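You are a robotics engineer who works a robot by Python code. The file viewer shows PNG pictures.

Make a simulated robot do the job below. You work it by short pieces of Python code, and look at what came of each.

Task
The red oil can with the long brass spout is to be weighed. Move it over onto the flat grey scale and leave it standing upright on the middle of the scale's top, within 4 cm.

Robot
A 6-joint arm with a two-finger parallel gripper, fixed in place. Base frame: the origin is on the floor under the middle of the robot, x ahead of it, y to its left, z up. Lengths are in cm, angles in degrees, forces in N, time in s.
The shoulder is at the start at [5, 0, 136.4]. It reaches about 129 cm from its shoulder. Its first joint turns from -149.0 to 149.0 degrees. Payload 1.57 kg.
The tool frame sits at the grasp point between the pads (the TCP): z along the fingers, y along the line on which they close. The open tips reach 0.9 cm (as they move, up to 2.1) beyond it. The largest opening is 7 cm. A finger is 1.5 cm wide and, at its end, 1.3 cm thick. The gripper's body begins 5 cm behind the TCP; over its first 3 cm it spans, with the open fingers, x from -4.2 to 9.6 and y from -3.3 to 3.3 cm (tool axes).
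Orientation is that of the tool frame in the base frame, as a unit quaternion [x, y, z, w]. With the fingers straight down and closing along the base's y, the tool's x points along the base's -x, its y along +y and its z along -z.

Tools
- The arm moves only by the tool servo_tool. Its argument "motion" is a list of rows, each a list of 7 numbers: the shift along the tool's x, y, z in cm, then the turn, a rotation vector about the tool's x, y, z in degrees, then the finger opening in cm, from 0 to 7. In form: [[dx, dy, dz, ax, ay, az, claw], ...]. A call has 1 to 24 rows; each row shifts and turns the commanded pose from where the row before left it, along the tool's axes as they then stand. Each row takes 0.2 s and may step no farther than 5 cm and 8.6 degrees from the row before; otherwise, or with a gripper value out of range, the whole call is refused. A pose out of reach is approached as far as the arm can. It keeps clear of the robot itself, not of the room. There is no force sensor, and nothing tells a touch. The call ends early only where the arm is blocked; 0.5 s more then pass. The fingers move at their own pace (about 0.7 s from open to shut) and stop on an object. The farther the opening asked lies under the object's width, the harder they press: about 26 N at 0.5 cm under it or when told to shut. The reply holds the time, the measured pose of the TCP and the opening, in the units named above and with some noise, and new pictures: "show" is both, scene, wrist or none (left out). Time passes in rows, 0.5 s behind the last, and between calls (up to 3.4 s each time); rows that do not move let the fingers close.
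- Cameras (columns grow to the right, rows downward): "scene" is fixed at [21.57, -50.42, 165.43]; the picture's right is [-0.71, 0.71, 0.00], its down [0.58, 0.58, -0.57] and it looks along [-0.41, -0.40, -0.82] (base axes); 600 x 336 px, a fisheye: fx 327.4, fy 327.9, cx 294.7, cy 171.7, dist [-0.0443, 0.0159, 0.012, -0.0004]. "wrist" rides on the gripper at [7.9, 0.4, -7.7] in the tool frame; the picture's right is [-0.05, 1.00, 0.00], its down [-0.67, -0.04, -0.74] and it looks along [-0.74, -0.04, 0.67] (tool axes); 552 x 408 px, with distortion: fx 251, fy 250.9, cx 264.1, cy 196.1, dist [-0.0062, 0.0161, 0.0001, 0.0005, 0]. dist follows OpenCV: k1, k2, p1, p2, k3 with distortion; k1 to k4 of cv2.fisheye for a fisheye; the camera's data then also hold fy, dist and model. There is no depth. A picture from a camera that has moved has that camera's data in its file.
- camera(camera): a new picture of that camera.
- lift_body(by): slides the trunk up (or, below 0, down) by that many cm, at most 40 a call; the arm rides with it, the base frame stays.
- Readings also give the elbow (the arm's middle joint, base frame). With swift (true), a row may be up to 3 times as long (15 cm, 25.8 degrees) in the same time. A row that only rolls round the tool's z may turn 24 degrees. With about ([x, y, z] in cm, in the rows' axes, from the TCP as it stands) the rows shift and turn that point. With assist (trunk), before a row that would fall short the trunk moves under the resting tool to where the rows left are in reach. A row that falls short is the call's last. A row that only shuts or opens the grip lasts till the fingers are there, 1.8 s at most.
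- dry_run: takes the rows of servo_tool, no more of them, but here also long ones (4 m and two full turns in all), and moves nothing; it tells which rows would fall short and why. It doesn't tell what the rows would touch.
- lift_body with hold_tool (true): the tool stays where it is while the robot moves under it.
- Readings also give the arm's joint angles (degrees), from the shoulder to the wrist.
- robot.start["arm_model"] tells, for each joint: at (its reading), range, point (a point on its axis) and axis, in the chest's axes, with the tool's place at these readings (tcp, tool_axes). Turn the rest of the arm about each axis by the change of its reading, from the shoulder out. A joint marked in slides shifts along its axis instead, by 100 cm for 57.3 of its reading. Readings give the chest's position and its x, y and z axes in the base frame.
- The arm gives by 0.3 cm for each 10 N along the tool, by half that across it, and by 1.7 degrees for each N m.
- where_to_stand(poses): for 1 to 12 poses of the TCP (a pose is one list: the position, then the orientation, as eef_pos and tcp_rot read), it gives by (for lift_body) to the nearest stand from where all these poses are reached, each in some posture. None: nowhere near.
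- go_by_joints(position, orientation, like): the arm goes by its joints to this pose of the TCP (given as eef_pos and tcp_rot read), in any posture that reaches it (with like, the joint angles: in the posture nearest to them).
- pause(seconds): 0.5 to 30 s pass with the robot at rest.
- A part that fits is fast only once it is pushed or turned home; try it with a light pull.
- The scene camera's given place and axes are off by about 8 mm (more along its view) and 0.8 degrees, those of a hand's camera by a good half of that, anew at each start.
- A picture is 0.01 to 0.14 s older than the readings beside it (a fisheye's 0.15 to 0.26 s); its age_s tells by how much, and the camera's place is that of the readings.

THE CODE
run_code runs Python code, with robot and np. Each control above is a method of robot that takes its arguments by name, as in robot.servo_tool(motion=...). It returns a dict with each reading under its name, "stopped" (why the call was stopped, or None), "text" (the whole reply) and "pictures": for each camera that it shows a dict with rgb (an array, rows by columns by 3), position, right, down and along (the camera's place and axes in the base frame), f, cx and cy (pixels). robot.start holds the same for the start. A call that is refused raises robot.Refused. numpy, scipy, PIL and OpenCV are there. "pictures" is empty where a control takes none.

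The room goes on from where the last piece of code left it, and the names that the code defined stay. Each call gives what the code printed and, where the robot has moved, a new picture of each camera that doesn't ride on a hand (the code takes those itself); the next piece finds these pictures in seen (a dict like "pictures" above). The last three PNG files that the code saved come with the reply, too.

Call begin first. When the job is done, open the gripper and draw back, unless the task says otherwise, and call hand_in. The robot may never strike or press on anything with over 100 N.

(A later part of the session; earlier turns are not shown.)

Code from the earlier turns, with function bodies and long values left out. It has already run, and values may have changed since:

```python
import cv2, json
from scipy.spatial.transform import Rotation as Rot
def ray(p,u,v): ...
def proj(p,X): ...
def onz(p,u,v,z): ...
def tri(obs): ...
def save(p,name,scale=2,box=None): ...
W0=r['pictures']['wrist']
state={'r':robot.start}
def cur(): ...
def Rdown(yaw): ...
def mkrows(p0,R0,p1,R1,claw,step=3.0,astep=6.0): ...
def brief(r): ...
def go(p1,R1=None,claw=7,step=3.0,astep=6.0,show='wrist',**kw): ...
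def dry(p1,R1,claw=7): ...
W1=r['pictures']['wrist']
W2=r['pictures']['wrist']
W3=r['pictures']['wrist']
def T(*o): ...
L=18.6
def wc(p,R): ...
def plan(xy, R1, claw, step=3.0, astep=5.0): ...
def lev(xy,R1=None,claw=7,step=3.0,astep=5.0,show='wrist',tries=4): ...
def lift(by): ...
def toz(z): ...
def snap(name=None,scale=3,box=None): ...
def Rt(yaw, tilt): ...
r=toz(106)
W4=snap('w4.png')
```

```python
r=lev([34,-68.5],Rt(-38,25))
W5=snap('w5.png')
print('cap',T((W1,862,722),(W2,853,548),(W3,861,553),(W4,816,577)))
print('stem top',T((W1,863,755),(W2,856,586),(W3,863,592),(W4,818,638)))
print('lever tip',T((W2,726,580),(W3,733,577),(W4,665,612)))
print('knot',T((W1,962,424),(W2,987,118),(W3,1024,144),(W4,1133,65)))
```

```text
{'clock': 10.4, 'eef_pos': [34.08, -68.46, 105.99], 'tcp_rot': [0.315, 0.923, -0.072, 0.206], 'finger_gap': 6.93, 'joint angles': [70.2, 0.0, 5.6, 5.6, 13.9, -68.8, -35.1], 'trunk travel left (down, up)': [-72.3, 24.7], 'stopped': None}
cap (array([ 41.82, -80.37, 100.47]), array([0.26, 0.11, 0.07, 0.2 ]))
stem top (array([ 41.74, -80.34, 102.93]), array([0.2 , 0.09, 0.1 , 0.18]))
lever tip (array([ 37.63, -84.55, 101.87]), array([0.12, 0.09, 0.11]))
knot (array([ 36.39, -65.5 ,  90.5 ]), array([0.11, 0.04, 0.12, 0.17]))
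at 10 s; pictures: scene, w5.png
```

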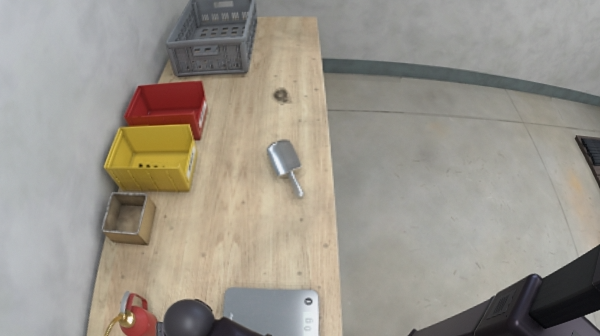

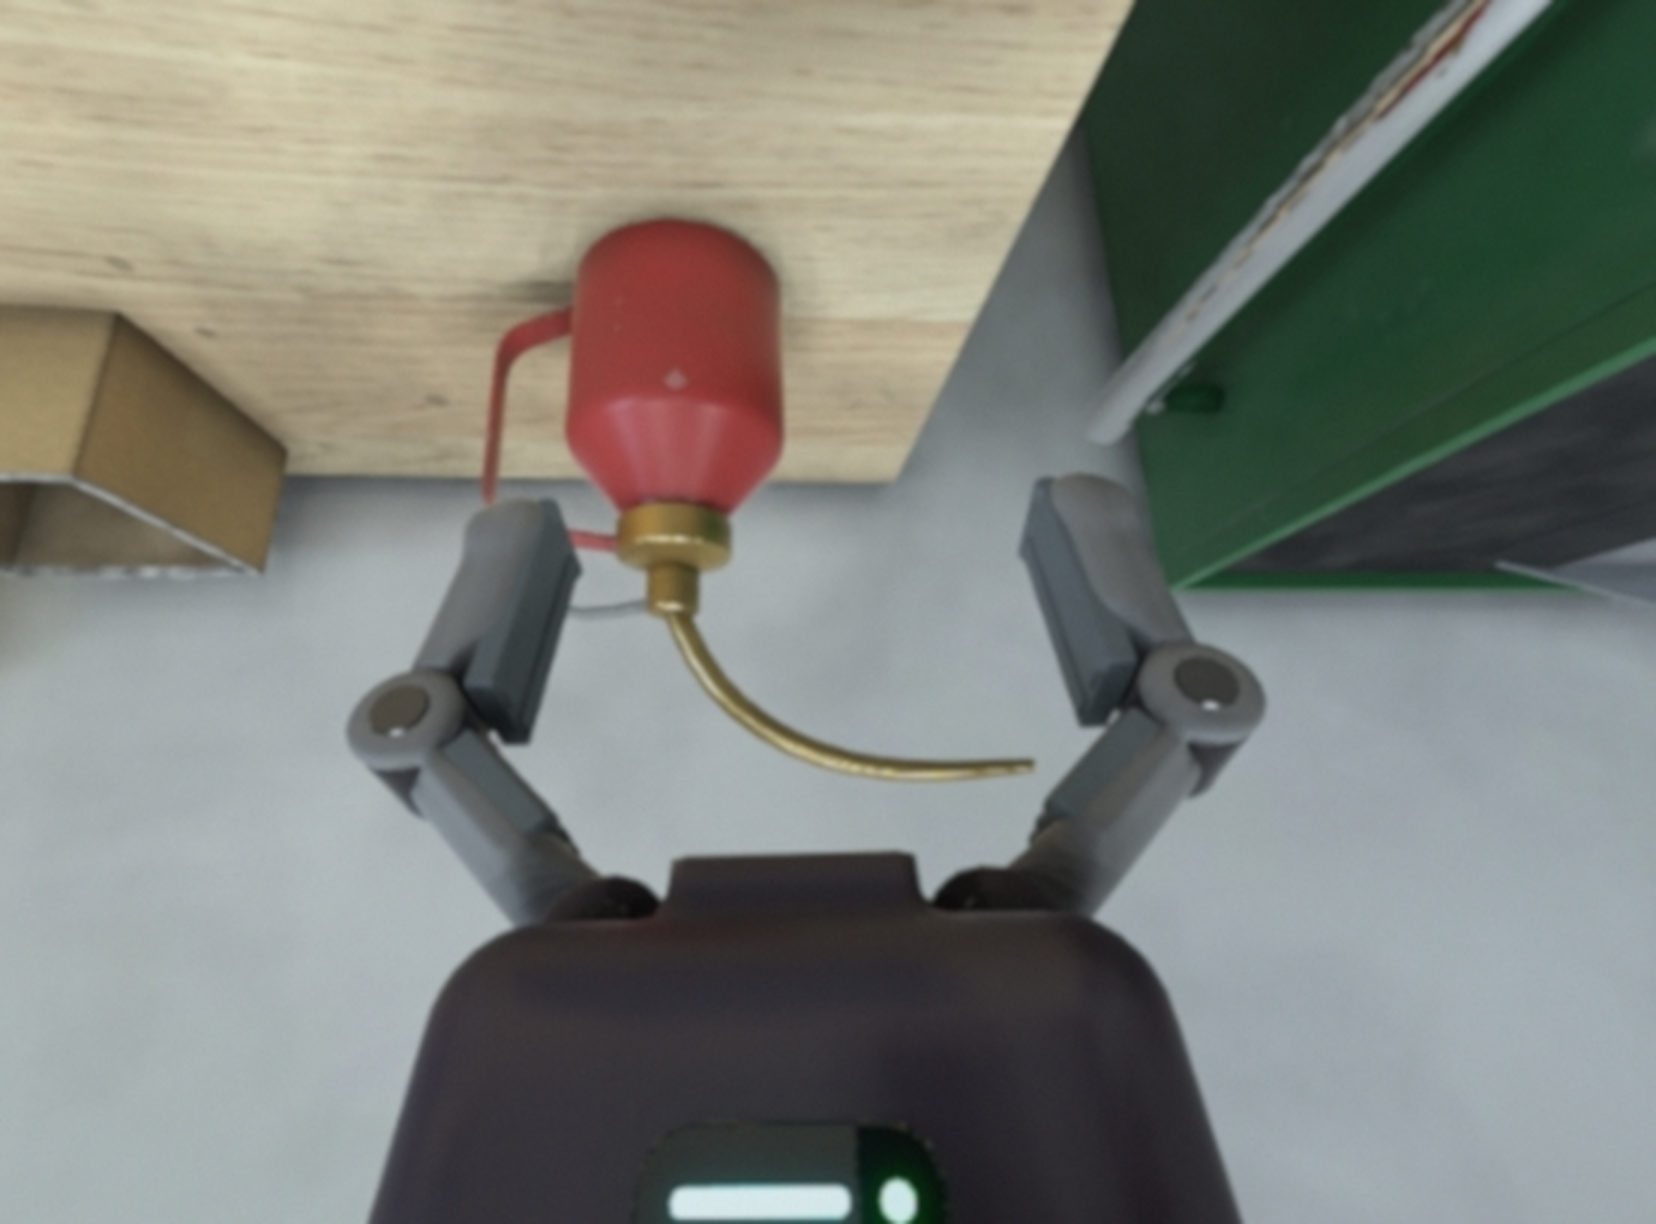

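```python
print('cap',T((W2,853,545),(W3,861,550),(W4,816,577),(W5,674,537)))
print('stem top',T((W1,863,755),(W2,856,586),(W3,863,592),(W4,818,638),(W5,672,610)))
C=np.array([41.8,-80.35,0])
def onplane(p,u,v,h):
    e=np.array([np.cos(np.radians(h)),np.sin(np.radians(h)),0]); n=np.array([-e[1],e[0],0])
    o,d=ray(p,u/3,v/3); X=o+d*((C-o)@n)/(d@n); return np.array([(X-C)@e,X[2]])
for h in (40,45,50,55):
    print('h',h)
    print(' W5 spout',[onplane(W5,u,v,h) for u,v in [(678,622),(705,675),(750,720),(820,757),(920,771),(1033,765)]])
    print(' W2 spout',[onplane(W2,u,v,h) for u,v in [(900,632),(960,665),(1050,679)]])
    print(' W1 spout',[onplane(W1,u,v,h) for u,v in [(900,800),(950,830),(1025,841)]])
h=46
for n,(p,u,v) in dict(capL=(W5,616,537),capR=(W5,731,540),capRtop=(W5,731,555),capRbot=(W5,729,520),shL=(W5,566,430),shR=(W5,784,432),stemL=(W5,648,590),stemR=(W5,698,590),lev1=(W4,665,612),lev2=(W4,750,641),lev3=(W4,795,634),h1=(W4,765,582),h2=(W4,690,572),h3=(W4,660,540),h4=(W4,663,410),h5=(W4,720,385)).items():
    print(n,onplane(p,u,v,h))
save(W5,'w5c.png',8,(170,60,360,270))
```

```text
cap (array([ 41.78, -80.23, 100.34]), array([0.13, 0.06, 0.04, 0.08]))
stem top (array([ 41.82, -80.36, 102.89]), array([0.24, 0.12, 0.07, 0.15, 0.14]))
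h 40
 W5 spout [array([  0.35, 103.32]), array([  1.27, 105.08]), array([  2.75, 106.54]), array([  5.04, 107.73]), array([  8.4, 108.2]), array([ 12.41, 108.04])]
 W2 spout [array([  1.67, 105.44]), array([  3.95, 107.2 ]), array([  7.44, 107.94])]
 W1 spout [array([  1.73, 105.94]), array([  4.34, 107.75]), array([  8.36, 108.41])]
h 45
 W5 spout [array([  0.35, 103.32]), array([  1.27, 105.1 ]), array([  2.73, 106.57]), array([  4.97, 107.76]), array([  8.18, 108.24]), array([ 11.93, 108.1 ])]
 W2 spout [array([  1.65, 105.55]), array([  3.88, 107.44]), array([  7.22, 108.38])]
 W1 spout [array([  1.72, 106.02]), array([  4.28, 107.92]), array([  8.18, 108.71])]
h 50
 W5 spout [array([  0.36, 103.33]), array([  1.28, 105.12]), array([  2.74, 106.6 ]), array([  4.94, 107.79]), array([  8.04, 108.28]), array([ 11.57, 108.16])]
 W2 spout [array([  1.65, 105.66]), array([  3.84, 107.68]), array([  7.07, 108.79])]
 W1 spout [array([  1.72, 106.09]), array([  4.25, 108.08]), array([  8.06, 109.  ])]
h 55
 W5 spout [array([  0.36, 103.34]), array([  1.3 , 105.14]), array([  2.76, 106.63]), array([  4.94, 107.82]), array([  7.96, 108.31]), array([ 11.32, 108.22])]
 W2 spout [array([  1.66, 105.78]), array([  3.83, 107.91]), array([  6.98, 109.19])]
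 W1 spout [array([  1.73, 106.16]), array([  4.26, 108.24]), array([  8.01, 109.29])]
capL [ -1.83 100.33]
capR [  2.09 100.42]
capRtop [  2.09 100.97]
capRbot [ 2.02 99.68]
shL [-3.78 96.28]
shR [ 3.98 96.25]
stemL [ -0.67 102.22]
stemR [  0.99 102.22]
lev1 [ -5.81 101.82]
lev2 [ -2.53 102.95]
lev3 [ -0.77 102.66]
h1 [ -1.92 100.55]
h2 [ -4.89 100.17]
h3 [-6.1  98.85]
h4 [-6.16 93.  ]
h5 [-3.78 91.69]
at 10 s; pictures: w5c.png
```

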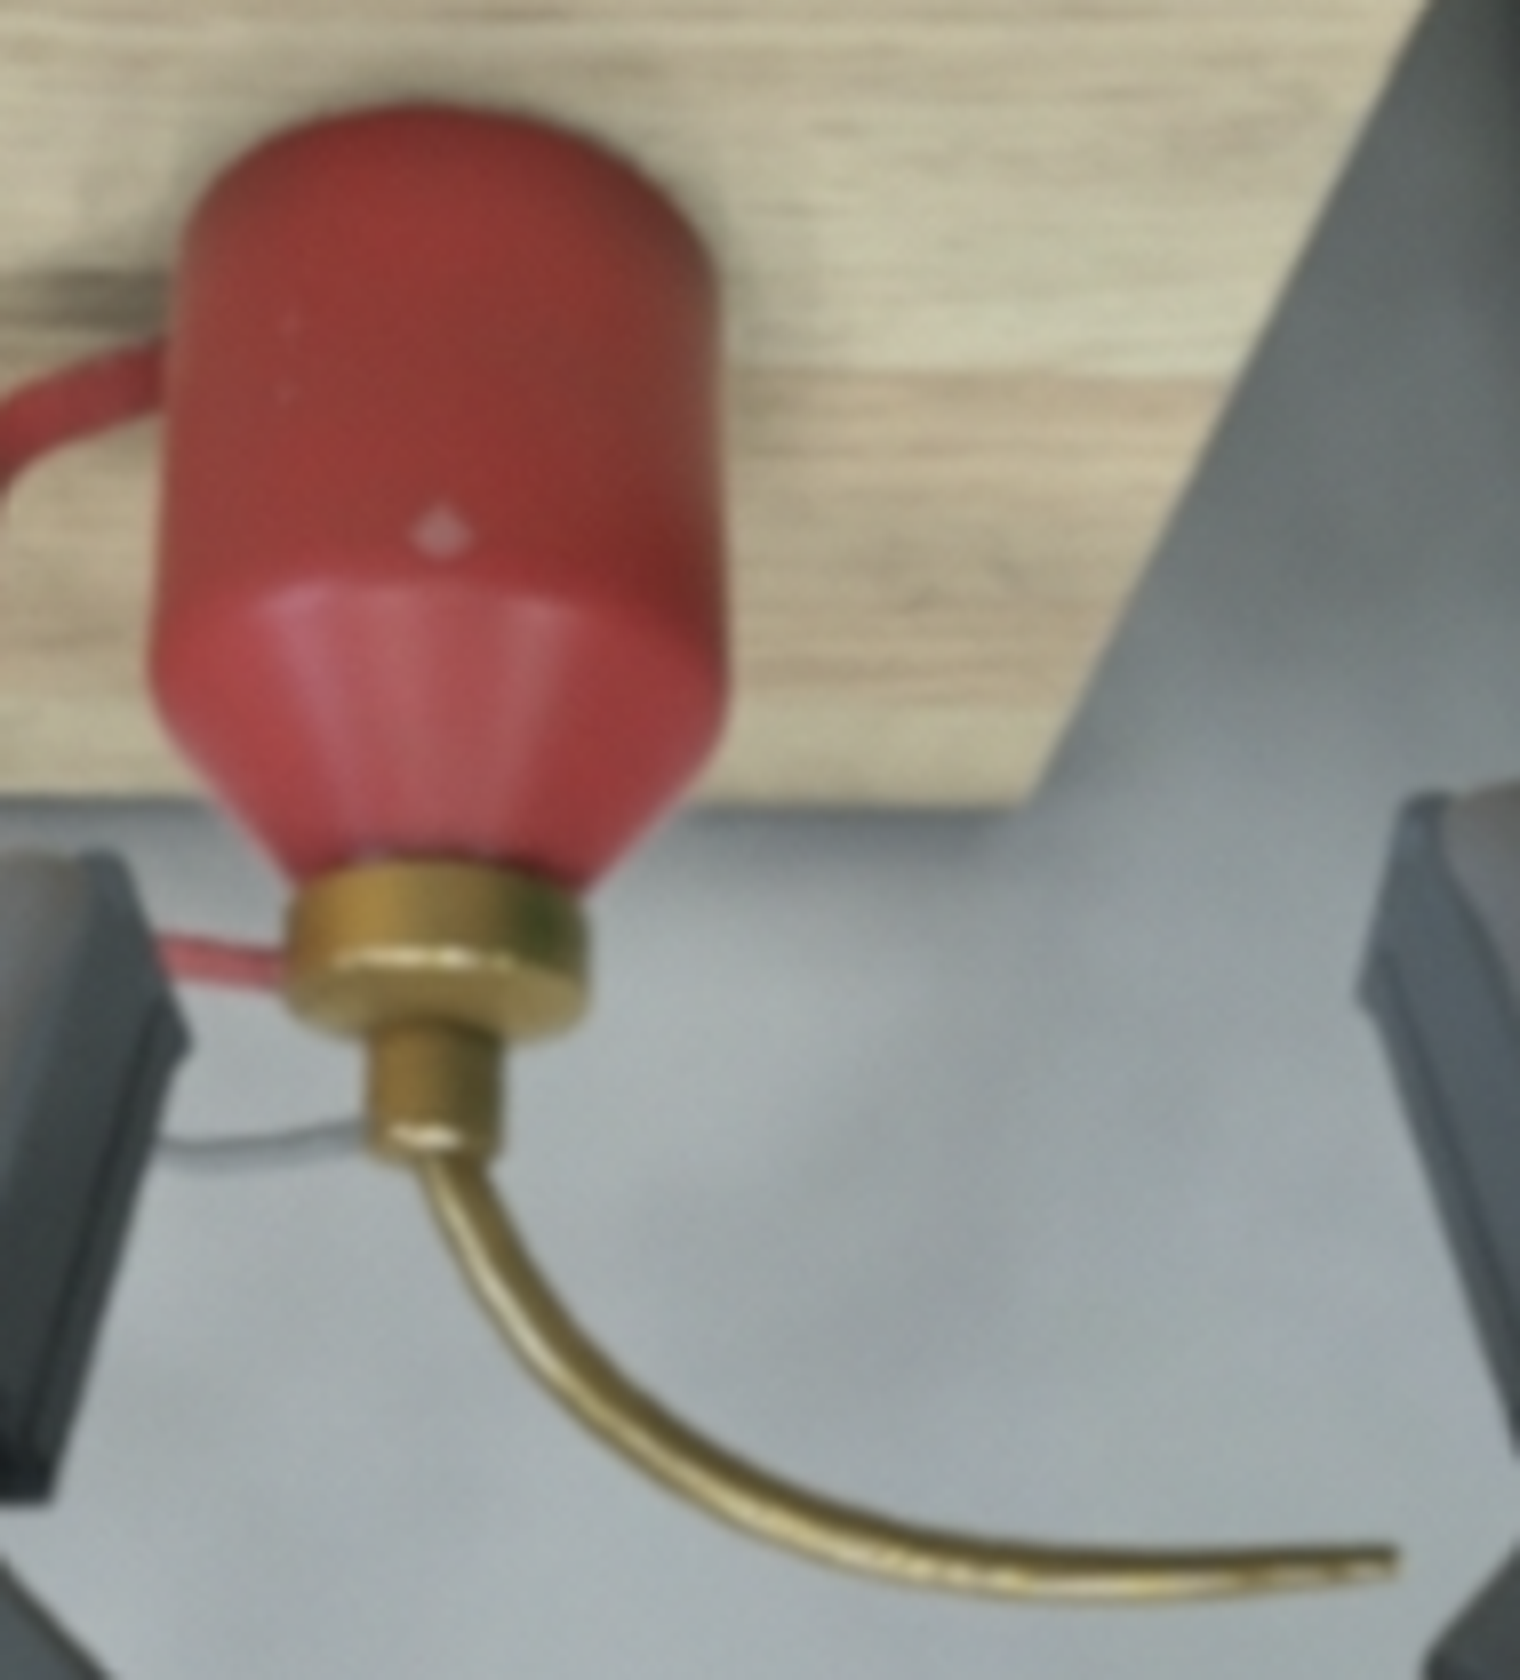

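```python
r=toz(118)
r=lev([17,-60],Rt(-45,-20))
W6=snap('w6.png')
r=lev([9,-64],Rt(-30,-20),claw=3.9)
W7=snap('w7.png')
```

```text
{'clock': 12.4, 'eef_pos': [34.04, -68.46, 118.03], 'tcp_rot': [0.317, 0.923, -0.072, 0.205], 'finger_gap': 6.93, 'joint angles': [70.2, 0.0, 5.6, 5.6, 13.9, -68.8, -34.9], 'trunk travel left (down, up)': [-84.4, 12.6], 'stopped': None}
{'clock': 14.8, 'eef_pos': [16.97, -59.94, 117.2], 'tcp_rot': [0.377, 0.91, 0.065, -0.16], 'finger_gap': 6.93, 'joint angles': [75.7, 0.0, 5.3, 5.3, -10.7, -107.0, -32.3], 'trunk travel left (down, up)': [-84.4, 12.6], 'stopped': None}
{'clock': 15.8, 'eef_pos': [8.83, -64.04, 117.36], 'tcp_rot': [0.254, 0.952, 0.048, -0.165], 'finger_gap': 3.89, 'joint angles': [82.2, 0.0, 5.7, 5.7, -15.6, -102.3, -54.0], 'trunk travel left (down, up)': [-84.4, 12.6], 'stopped': None}
at 16 s; pictures: scene, w6.png, w7.png
```

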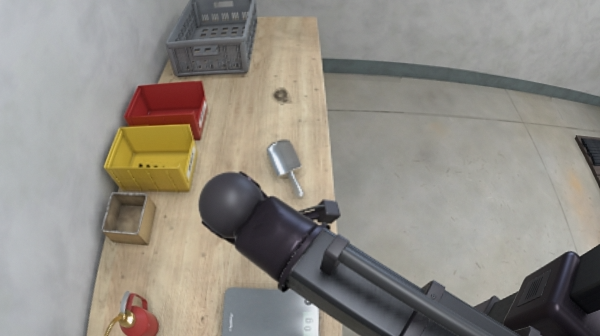

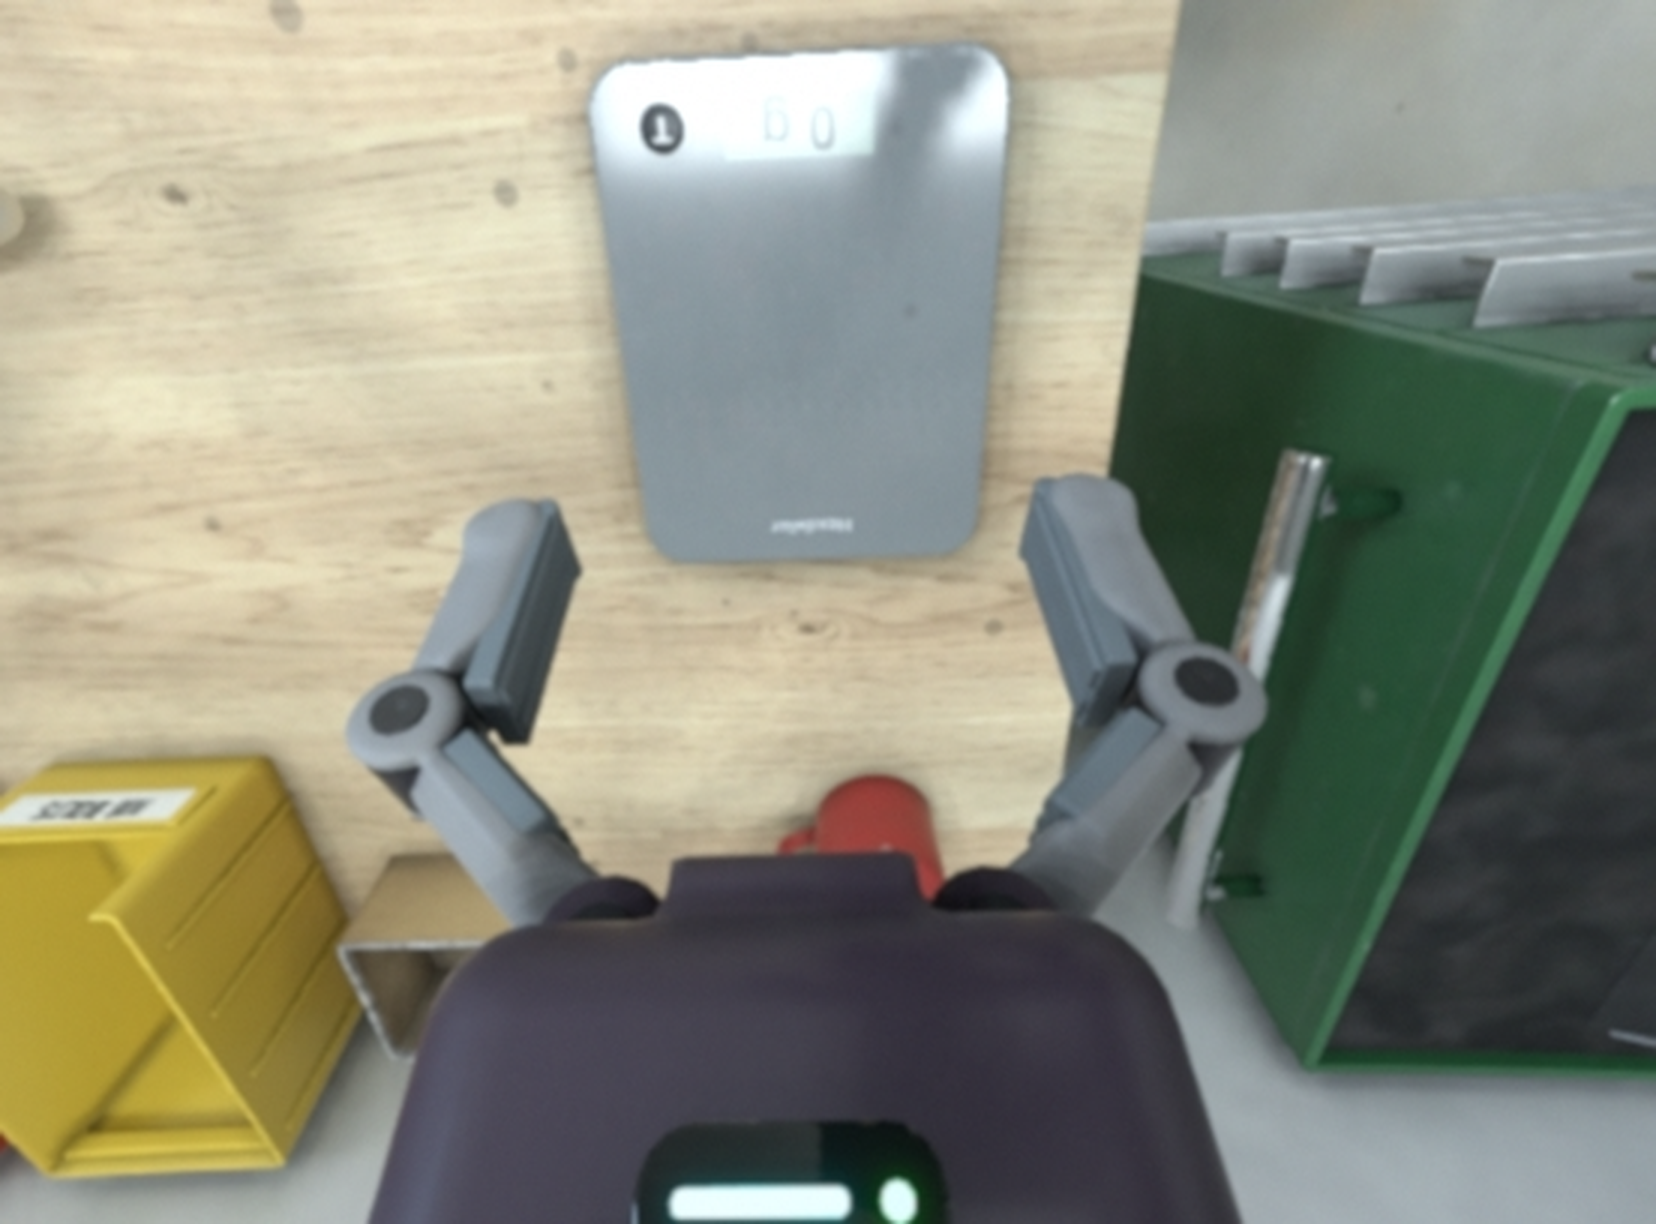

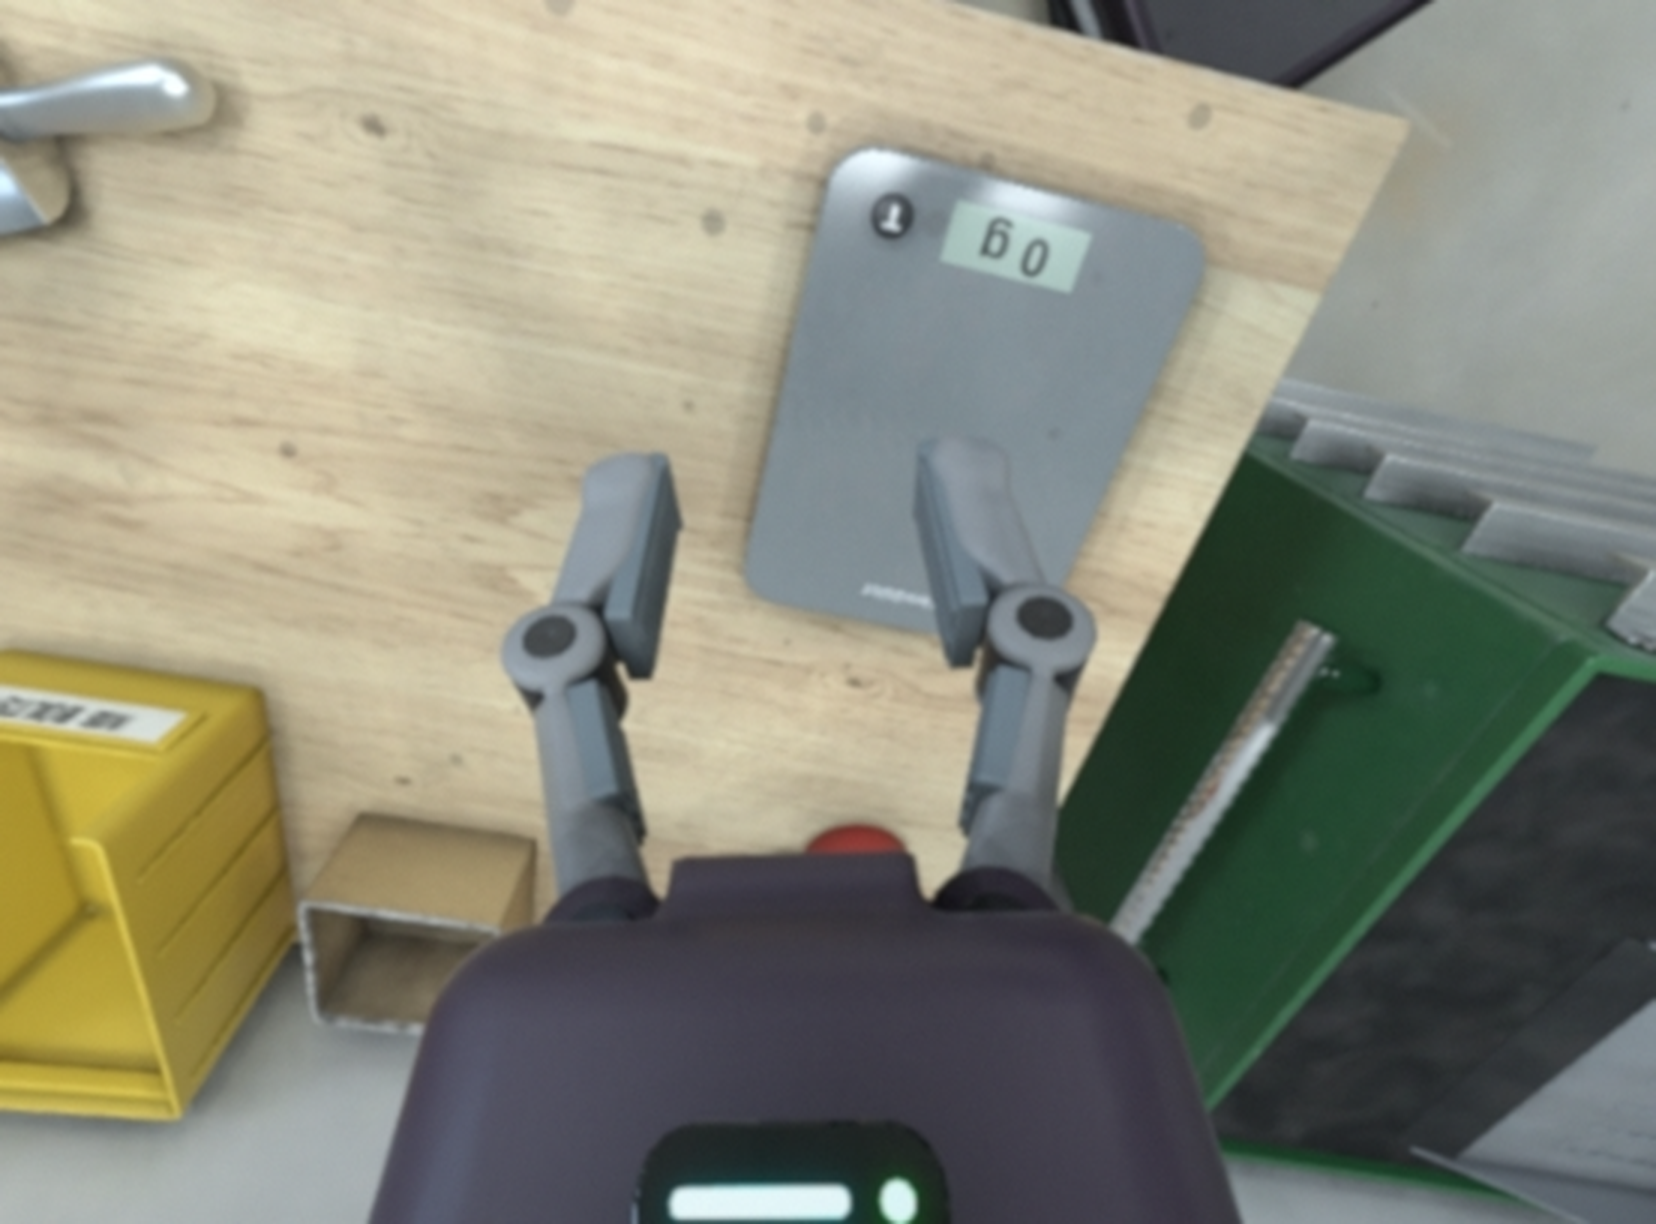

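```python
from scipy.optimize import least_squares
views=dict(W0=W0,W1=W1,W2=W2,W3=W3,W4=W4,W5=W5,W6=W6,W7=W7)
def refine(p,u,v,rad=4):
    # dark blob centroid, in 3x display coords
    g=cv2.GaussianBlur(p['rgb'].astype(float).mean(2),(0,0),0.7)
    x,y=(u+.5)/3-.5,(v+.5)/3-.5
    for _ in range(3):
        xi,yi=int(round(x)),int(round(y))
        if yi-rad<0 or xi-rad<0: return (x,y)
        P=g[yi-rad:yi+rad+1,xi-rad:xi+rad+1]; w=np.clip((np.percentile(P,75)+P.min())/2-P,0,None)
        yy,xx=np.mgrid[yi-rad:yi+rad+1,xi-rad:xi+rad+1]; x,y=(w*xx).sum()/w.sum(),(w*yy).sum()/w.sum()
    return (x,y)
feat={
'kA':dict(W1=(778,433),W2=(733,139),W3=(773,138),W6=(808,628),W7=(855,682)),
'kB':dict(W1=(962,424),W2=(987,118),W3=(1024,144),W4=(1133,65),W6=(993,627)),
'kC':dict(W1=(506,475),W2=(378,214),W3=(398,177)),
'kD':dict(W0=(619,473),W6=(505,193),W7=(712,221)),
'kE':dict(W0=(374,315),W6=(176,194),W7=(373,125)),
'kF':dict(W0=(187,448),W1=(150,361),W6=(212,524),W7=(288,450)),
'kG':dict(W0=(713,460),W6=(567,60),W7=(816,123)),
'kH':dict(W0=(933,552),W7=(1199,116)),
'kI':dict(W1=(461,190),W6=(547,385),W7=(688,405)),
'kJ':dict(W1=(706,678),W2=(667,546),W3=(657,538),W4=(556,441),W5=(435,400)),
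'kK':dict(W2=(503,451),W3=(498,429),W4=(326,329),W5=(206,332)),
'spot':dict(W1=(858,78),W6=(909,311),W7=(1054,434)),
}
obs={k:{n:refine(views[n],*uv) for n,uv in d.items()} for k,d in feat.items()}
def d3(u,v): return ((u+.5)/3-.5,(v+.5)/3-.5)
obs['button']={n:d3(*uv) for n,uv in dict(W0=(734,538),W6=(661,128),W7=(891,216)).items()}
obs['logo']={n:d3(*uv) for n,uv in dict(W0=(648,692),W1=(768,334),W6=(812,525)).items()}
obs['cap']={n:d3(*uv) for n,uv in dict(W2=(853,545),W3=(861,550),W4=(816,577),W5=(674,537)).items()}
def corr(p,x):
    A=np.stack([p['right'],p['down'],p['along']],1)
    B=A@Rot.from_rotvec(np.radians(x[:3])).as_matrix()
    q=dict(p); q['position']=np.array(p['position'])+A@x[3:6]; q['right'],q['down'],q['along']=B.T; return q
keys=list(obs)
X0=np.array([tri([(views[n],*uv) for n,uv in obs[k].items()])[0] for k in keys])
def res(x):
    X=x[6:].reshape(-1,3); cv={n:corr(p,x) for n,p in views.items()}; o=[]
    for k,P in zip(keys,X):
        for n,uv in obs[k].items(): o+=list((proj(cv[n],P)[0]-uv)/0.7)
    zs=np.array([P[2] for k,P in zip(keys,X) if k[0]=='k']); o+=list((zs-zs.mean())/0.05)
    return np.array(o+list(x[:3]/0.4)+list(x[3:6]/0.35))
sol=least_squares(res,np.r_[np.zeros(6),X0.ravel()],loss='soft_l1')
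cal=sol.x[:6]; print('cal',cal,'rms',np.sqrt(np.mean(sol.fun**2)))
print('sd',np.sqrt(np.diag(np.linalg.inv(sol.jac.T@sol.jac)))[:6])
for k,a,b in zip(keys,X0,sol.x[6:].reshape(-1,3)): print(k,a,b)
# fingertips in the tool frame
p0,R0=cur()
for c in (np.zeros(6),cal):
    q=corr(W7,c)
    for nm,gap,pts in (('open',6.93,[(553,501,-1),(581,570,-1),(1037,481,1),(1020,550,1),(528,742,-1),(1080,722,1)]),('3.9',3.89,[(665,455,-1),(682,522,-1),(920,443,1),(913,510,1),(652,677,-1),(950,665,1)])):
        out=[]
        for u,v,s in pts:
            o,d=ray(q,*d3(u,v)); o=R0.inv().apply(o-p0); d=R0.inv().apply(d); out.append(o+d*(s*gap/2-o[1])/d[1])
        print(nm,out)
```

```text
cal [ 0.37  0.5   0.29 -0.15  0.18 -0.16] rms 4.582773685918634
sd [0.22 0.18 0.2  0.2  0.18 0.11]
kA [ 28.75 -72.75  90.21] [ 28.88 -72.56  90.01]
kB [ 36.41 -65.45  90.3 ] [ 36.65 -65.18  90.01]
kC [ 18.03 -85.28  90.37] [ 18.09 -85.2   90.01]
kD [  3.88 -65.32  90.21] [  3.86 -65.1   90.  ]
kE [ -6.74 -75.23  90.23] [ -6.81 -75.06  90.  ]
kF [  0.65 -89.75  90.41] [  0.66 -89.66  90.  ]
kG [  3.32 -59.52  90.16] [  3.29 -59.25  90.  ]
kH [ 11.64 -46.04  90.21] [ 11.74 -45.57  90.01]
kI [  9.9  -71.03  90.61] [  9.94 -71.01  90.01]
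kJ [ 39.46 -95.5   89.94] [ 39.44 -94.96  90.  ]
kK [ 28.32 -93.92  90.96] [ 27.95 -94.38  90.  ]
spot [ 20.18 -56.77  91.98] [ 20.22 -56.53  92.17]
button [  7.83 -58.69  92.08] [  7.84 -58.43  91.88]
logo [ 23.92 -67.22  92.32] [ 24.12 -67.1   91.94]
cap [ 41.73 -80.24 100.32] [ 41.77 -80.08 100.34]
open [array([ 0.72, -3.47,  0.84]), array([-0.84, -3.46,  0.9 ]), array([1.16, 3.46, 0.35]), array([-0.18,  3.46,  0.35]), array([-0.58, -3.46, -2.47]), array([ 0.18,  3.46, -2.86])]
3.9 [array([ 0.58, -1.95,  2.02]), array([-1.02, -1.95,  2.16]), array([1.34, 1.95, 1.06]), array([-0.02,  1.95,  1.15]), array([-0.61, -1.95, -1.46]), array([ 0.78,  1.95, -2.41])]
open [array([ 0.85, -3.46,  0.58]), array([-0.7 , -3.46,  0.65]), array([1.11, 3.46, 0.25]), array([-0.24,  3.46,  0.25]), array([-0.39, -3.47, -2.73]), array([ 0.02,  3.46, -2.96])]
3.9 [array([ 0.74, -1.95,  1.7 ]), array([-0.86, -1.95,  1.87]), array([1.2 , 1.94, 1.1 ]), array([-0.16,  1.94,  1.17]), array([-0.34, -1.95, -1.8 ]), array([ 0.45,  1.95, -2.36])]
at 16 s; pictures: none, as the robot has not moved
```

```python
def report(sol):
    cv={n:corr(p,sol.x) for n,p in views.items()}; bad=[]
    for k,P in zip(keys,sol.x[6:].reshape(-1,3)):
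        e={n:round(float(np.linalg.norm(proj(cv[n],P)[0]-uv)),1) for n,uv in obs[k].items()}
        print(k,P,e); bad+=[(k,n) for n in e if e[n]>3]
    return bad
bad=report(sol); print(bad)
for k,n in bad: del obs[k][n]
keys=[k for k in obs if len(obs[k])>=2]
X0=np.array([tri([(views[n],*uv) for n,uv in obs[k].items()])[0] for k in keys])
sol=least_squares(res,np.r_[np.zeros(6),X0.ravel()],loss='soft_l1'); cal=sol.x[:6]
print('cal',cal,'rms',np.sqrt(np.mean(sol.fun**2))); report(sol)
q=corr(W6,cal)
ea=np.array([.7071,.7071,0]); eb=np.array([.7071,-.7071,0])
for nm,pts in dict(left=[(591,120),(646,520)],right=[(1009,100),(978,510)],front=[(640,60),(950,44)],back=[(690,562),(930,556)]).items():
    P=[onz(q,*d3(u,v),92.0) for u,v in pts]; print(nm,P,[(round(x@ea,2),round(x@eb,2)) for x in P])
```

```text
kA [ 28.88 -72.56  90.01] {'W1': 0.9, 'W2': 0.8, 'W3': 0.5, 'W6': 0.6, 'W7': 0.5}
kB [ 36.65 -65.18  90.01] {'W1': 1.2, 'W2': 0.8, 'W3': 0.6, 'W4': 0.4, 'W6': 0.6}
kC [ 18.09 -85.2   90.01] {'W1': 0.7, 'W2': 0.9, 'W3': 0.5}
kD [  3.86 -65.1   90.  ] {'W0': 0.2, 'W6': 0.2, 'W7': 0.1}
kE [ -6.81 -75.06  90.  ] {'W0': 0.1, 'W6': 0.3, 'W7': 0.2}
kF [  0.66 -89.66  90.  ] {'W0': 0.3, 'W1': 1.2, 'W6': 0.4, 'W7': 0.4}
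kG [  3.29 -59.25  90.  ] {'W0': 0.2, 'W6': 0.2, 'W7': 0.1}
kH [ 11.74 -45.57  90.01] {'W0': 0.3, 'W7': 0.2}
kI [  9.94 -71.01  90.01] {'W1': 1.2, 'W6': 0.5, 'W7': 0.4}
kJ [ 39.44 -94.96  90.  ] {'W1': 0.9, 'W2': 0.2, 'W3': 0.5, 'W4': 0.6, 'W5': 0.3}
kK [ 27.95 -94.38  90.  ] {'W2': 1.2, 'W3': 0.5, 'W4': 1.4, 'W5': 35.3}
spot [ 20.22 -56.53  92.17] {'W1': 0.4, 'W6': 0.8, 'W7': 0.4}
button [  7.84 -58.43  91.88] {'W0': 0.4, 'W6': 0.4, 'W7': 0.2}
logo [ 24.12 -67.1   91.94] {'W0': 0.3, 'W1': 0.7, 'W6': 0.6}
cap [ 41.77 -80.08 100.34] {'W2': 0.7, 'W3': 0.5, 'W4': 0.1, 'W5': 0.1}
[('kK', 'W5')]
cal [ 0.43  0.56  0.31 -0.23  0.18 -0.11] rms 0.54735620772687
kA [ 28.84 -72.57  89.98] {'W1': 0.8, 'W2': 0.7, 'W3': 0.7, 'W6': 0.6, 'W7': 0.5}
kB [ 36.63 -65.22  89.98] {'W1': 1.0, 'W2': 0.9, 'W3': 0.5, 'W4': 0.2, 'W6': 0.5}
kC [ 18.08 -85.21  89.98] {'W1': 0.6, 'W2': 0.9, 'W3': 0.5}
kD [  3.83 -65.11  89.98] {'W0': 0.1, 'W6': 0.2, 'W7': 0.1}
kE [ -6.83 -75.06  89.97] {'W0': 0.1, 'W6': 0.3, 'W7': 0.2}
kF [  0.64 -89.62  89.97] {'W0': 0.4, 'W1': 1.1, 'W6': 0.5, 'W7': 0.3}
kG [  3.25 -59.27  89.97] {'W0': 0.2, 'W6': 0.2, 'W7': 0.1}
kH [ 11.7  -45.59  89.98] {'W0': 0.4, 'W7': 0.2}
kI [  9.9  -71.02  89.98] {'W1': 1.2, 'W6': 0.6, 'W7': 0.3}
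kJ [ 39.41 -94.94  89.97] {'W1': 0.8, 'W2': 0.3, 'W3': 0.4, 'W4': 0.6, 'W5': 0.2}
kK [ 27.8  -94.23  89.97] {'W2': 0.4, 'W3': 0.6, 'W4': 0.4}
spot [ 20.18 -56.55  92.14] {'W1': 0.4, 'W6': 0.8, 'W7': 0.5}
button [  7.8  -58.45  91.85] {'W0': 0.4, 'W6': 0.4, 'W7': 0.2}
logo [ 24.09 -67.11  91.87] {'W0': 0.3, 'W1': 0.8, 'W6': 0.6}
cap [ 41.72 -80.1  100.31] {'W2': 0.7, 'W3': 0.5, 'W4': 0.1, 'W5': 0.2}
left [array([  5.58, -60.06,  92.  ]), array([ 17.67, -72.49,  92.  ])] [(np.float64(-38.52), np.float64(46.41)), (np.float64(-38.76), np.float64(63.75))]
right [array([ 17.5, -48.4,  92. ]), array([ 29.72, -60.76,  92.  ])] [(np.float64(-21.85), np.float64(46.6)), (np.float64(-21.95), np.float64(63.98))]
front [array([  5.86, -57.14,  92.  ]), array([ 14.43, -48.75,  92.  ])] [(np.float64(-36.26), np.float64(44.55)), (np.float64(-24.27), np.float64(44.67))]
back [array([ 20.81, -72.84,  92.  ]), array([ 29.82, -64.14,  92.  ])] [(np.float64(-36.79), np.float64(66.22)), (np.float64(-24.27), np.float64(66.44))]
at 16 s; pictures: none, as the robot has not moved
```

```python
CAP=np.array([41.72,-80.1,100.3]); SC=np.array([17.8,-60.6,91.95])
RG=Rt(-135,-32); G=CAP-1.15*RG.apply([0,0,1]); print(RG.apply([0,0,1]),G)
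rows,p1=plan(G[:2],RG,7,3,5); print(len(rows),p1)
print(robot.dry_run(motion=rows[:24])['text'])
r=lev(G[:2],RG,claw=7)
W8=snap('w8.png')
print(proj(corr(W8,cal),CAP)*3+1)
```

```text
[ 0.37  0.37 -0.85] [ 41.29 -80.53 101.28]
22 [ 41.29 -80.53 119.09]
would fall short: row 9, 10, 11, 12, 13, 14, 15, 16, 17, 18, 19, 20, 21, 22 (row 9: the arm would meet the robot's body; short by 0.6 cm and 2.0 degrees; another posture of the arm reaches the last pose; with assist the robot looks for a place from which the rows are in reach)
short: ["out of reach, approached as far as the arm can: row 9 (row 9: the arm would meet the robot's body; short by 0.8 cm and 2.0 degrees)"]
short: ["out of reach, approached as far as the arm can: row 1 (row 1: the arm would meet the robot's body; short by 1.6 cm and 5.0 degrees)"]
short: ["out of reach, approached as far as the arm can: row 1 (row 1: the arm would meet the robot's body; short by 1.8 cm and 5.0 degrees)"]
short: ["out of reach, approached as far as the arm can: row 1 (row 1: the arm would meet the robot's body; short by 1.6 cm and 5.0 degrees)"]
{'clock': 18.8, 'eef_pos': [20.47, -67.66, 117.83], 'tcp_rot': [0.562, 0.799, 0.144, -0.16], 'finger_gap': 6.96, 'joint angles': [77.1, 0.0, 8.4, 8.4, 0.0, -114.8, -6.9], 'trunk travel left (down, up)': [-84.4, 12.6], 'stopped': None}
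[[1142.88  779.06]]
at 19 s; pictures: scene, w8.png
```

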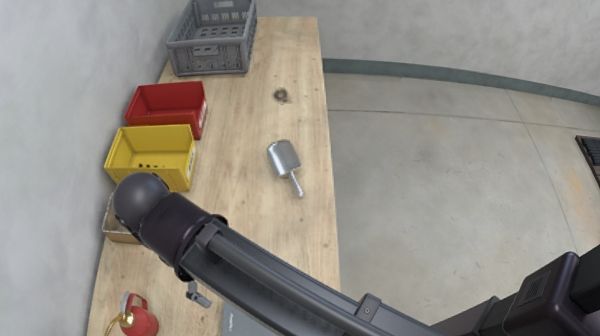

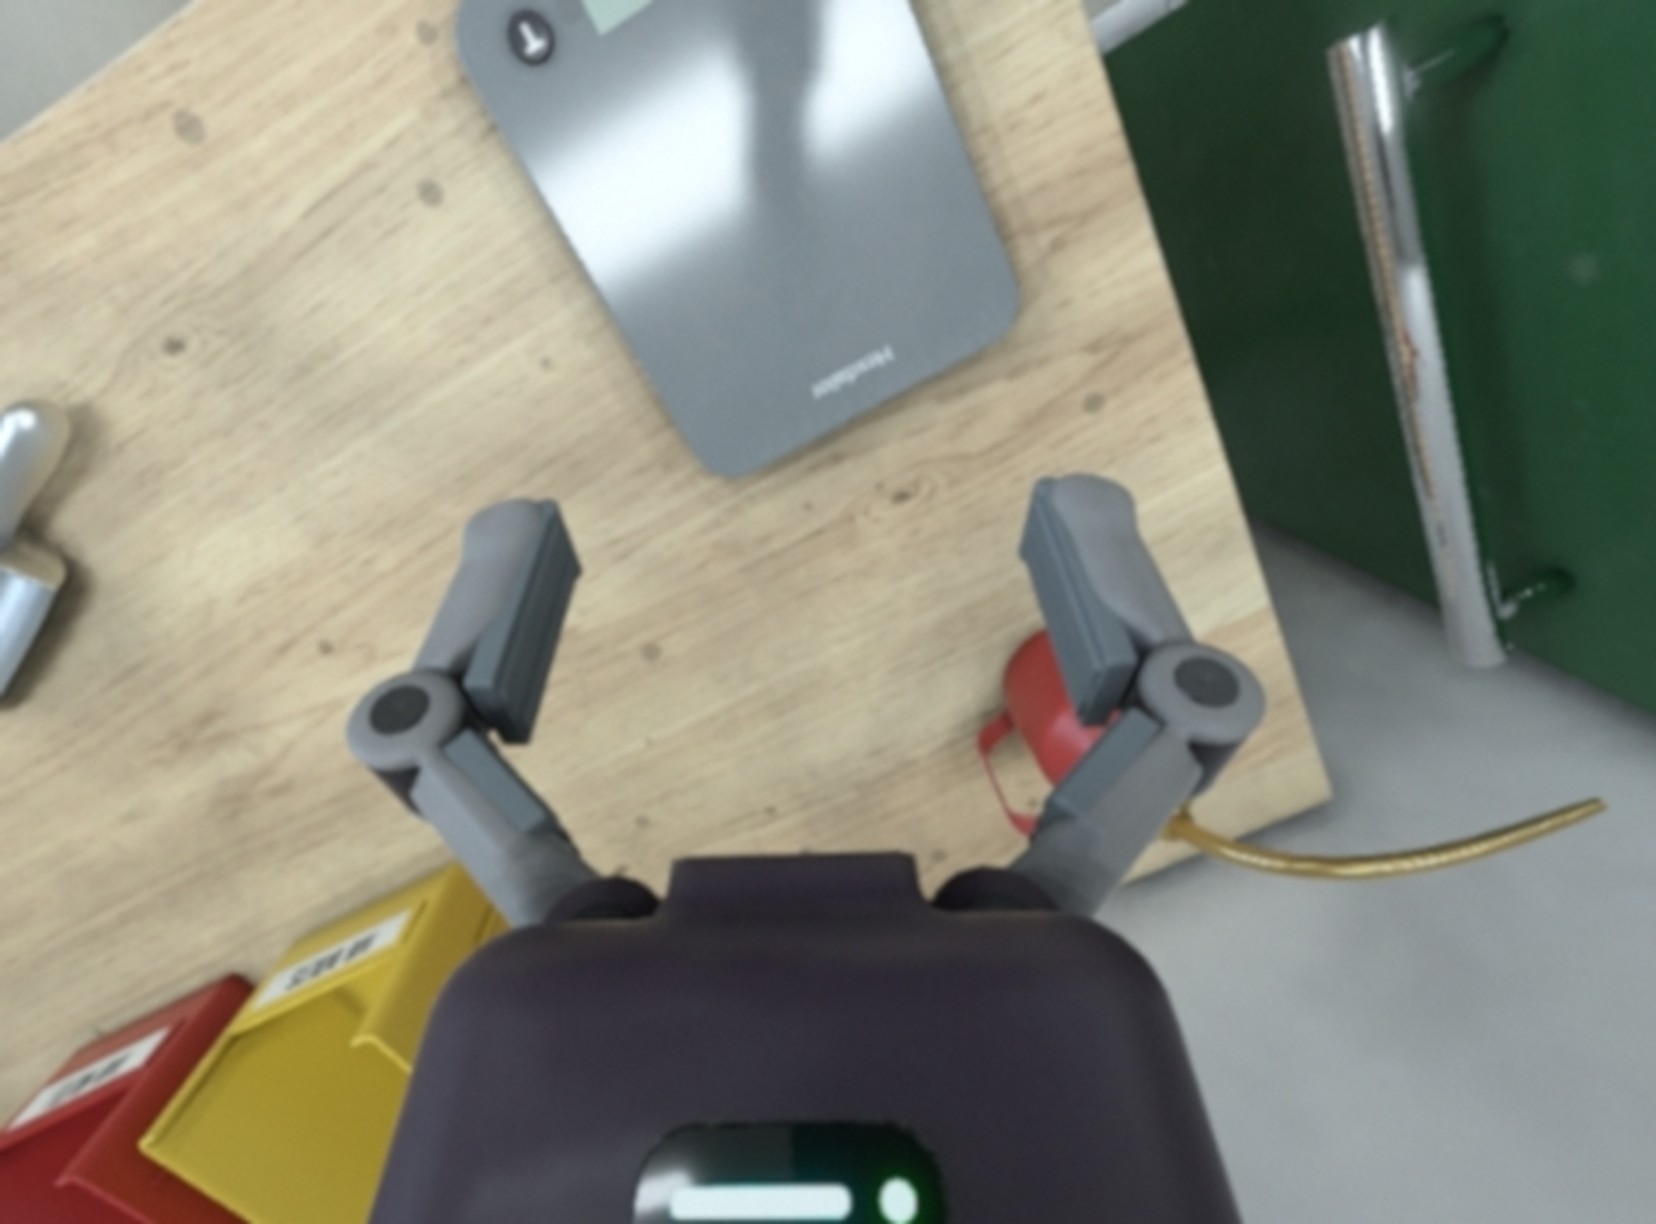

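```python
def safe_lev(xy,R1,claw,**kw):
    rows,p1=plan(xy,R1,claw,kw.get('step',3),kw.get('astep',5))
    t=robot.dry_run(motion=rows[:24])['text']; print(len(rows),p1,t)
    if 'every row' not in t: raise SystemError('not in reach')
    return lev(xy,R1,claw,**kw)
r=safe_lev([28,-78],Rt(-135,-5),7)
r=safe_lev(G[:2],RG,7)
W8=snap('w8.png')
print(proj(corr(W8,cal),CAP)*3+1)
```

```text
14 [ 28.   -78.   116.18] every row is in reach
{'clock': 22.2, 'eef_pos': [28.24, -78.03, 116.34], 'tcp_rot': [0.923, 0.382, 0.039, -0.016], 'finger_gap': 6.96, 'joint angles': [74.4, 0.0, 9.8, 9.8, 4.2, -92.3, 60.8], 'trunk travel left (down, up)': [-84.4, 12.6], 'stopped': None}
6 [ 41.29 -80.53 119.1 ] every row is in reach
{'clock': 24.2, 'eef_pos': [41.17, -80.44, 119.05], 'tcp_rot': [0.888, 0.368, 0.257, -0.103], 'finger_gap': 6.96, 'joint angles': [71.6, 0.0, 12.6, 12.6, 29.4, -103.4, 67.0], 'trunk travel left (down, up)': [-84.4, 12.6], 'stopped': None}
[[810.98 433.96]]
at 24 s; pictures: scene, w8.png
```

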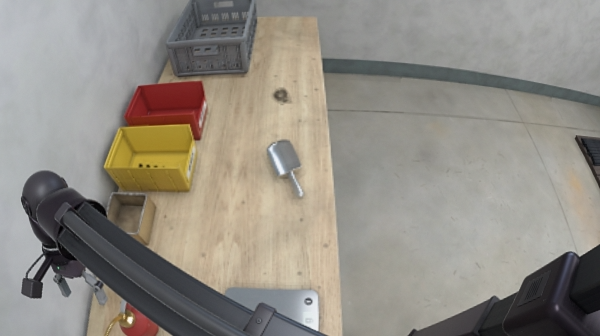

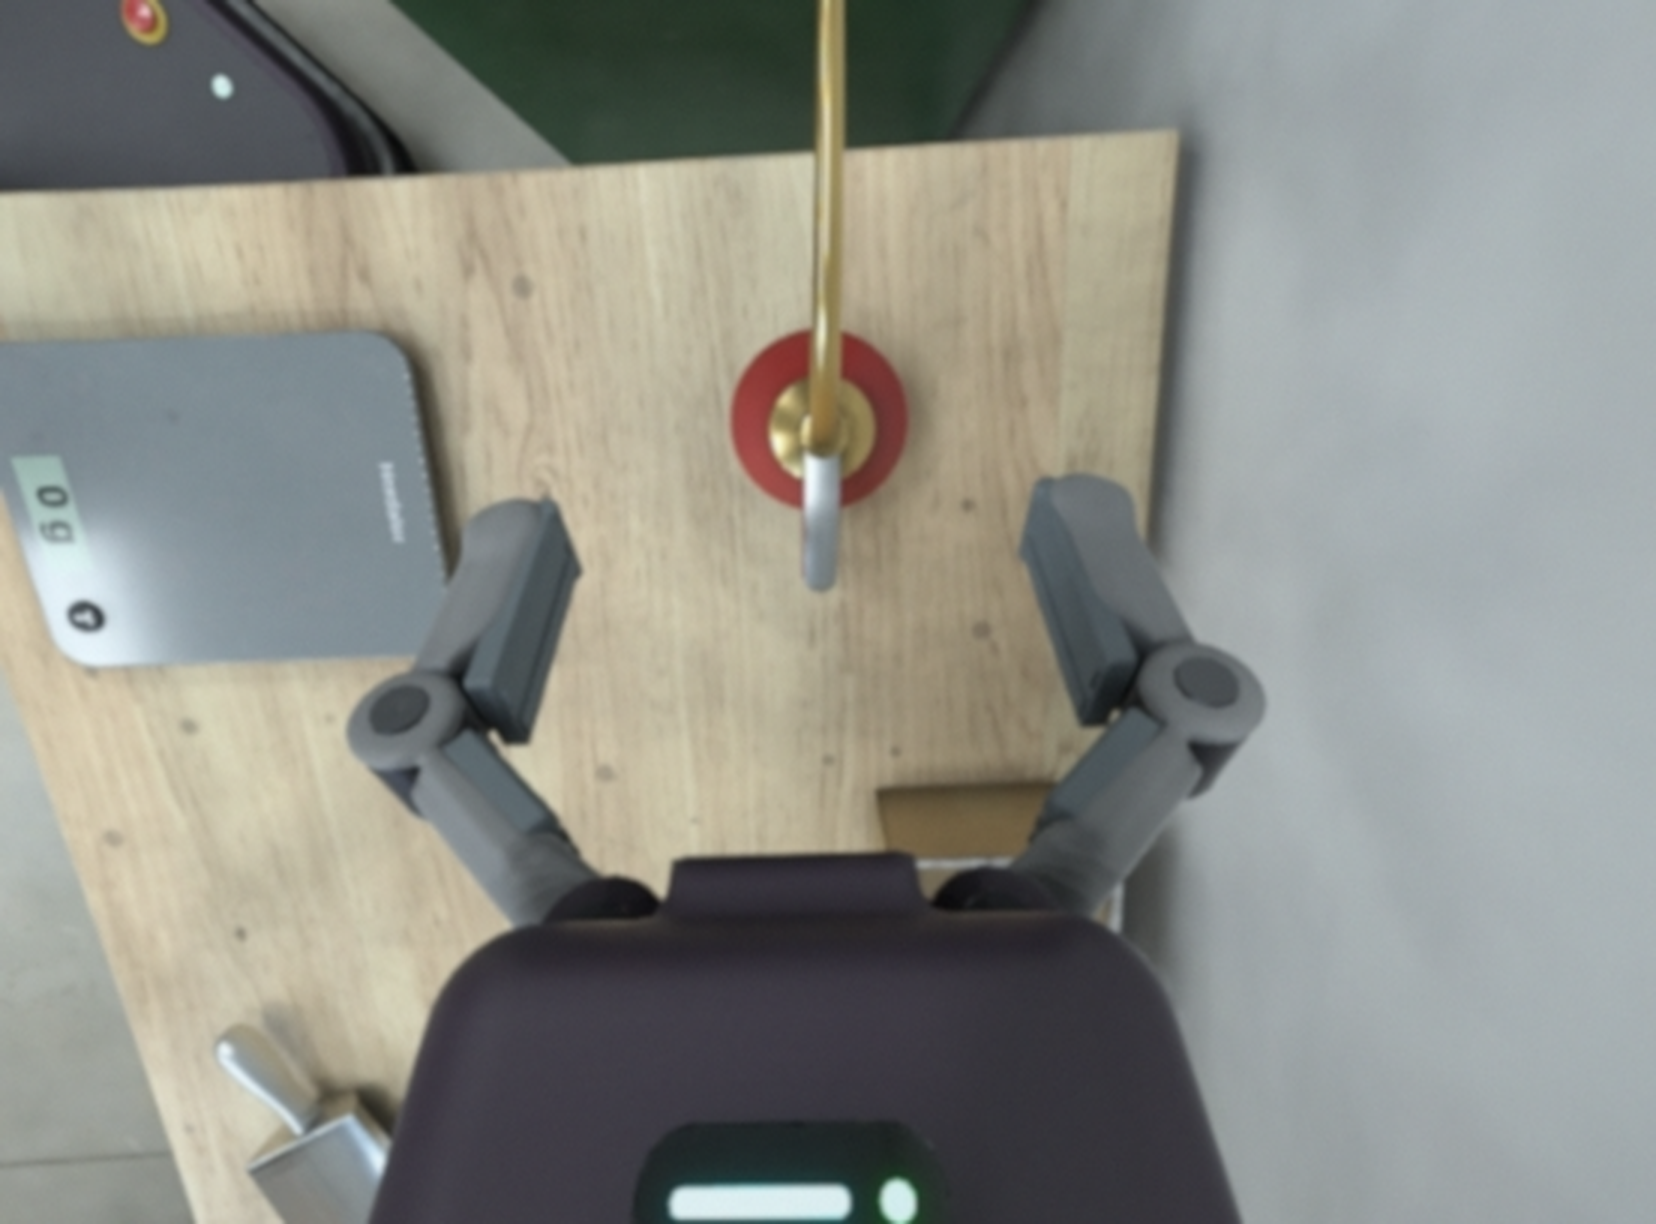

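```python
r=toz(109.5)
W9=snap('w9.png')
q=corr(W9,cal)
print(proj(q,CAP)*3+1)
```

```text
{'clock': 25.9, 'eef_pos': [41.11, -80.41, 109.5], 'tcp_rot': [0.888, 0.368, 0.257, -0.103], 'finger_gap': 6.96, 'joint angles': [71.6, 0.0, 12.6, 12.6, 29.5, -103.4, 67.0], 'trunk travel left (down, up)': [-74.8, 22.2], 'stopped': None}
[[809.37 456.92]]
at 26 s; pictures: scene, w9.png
```

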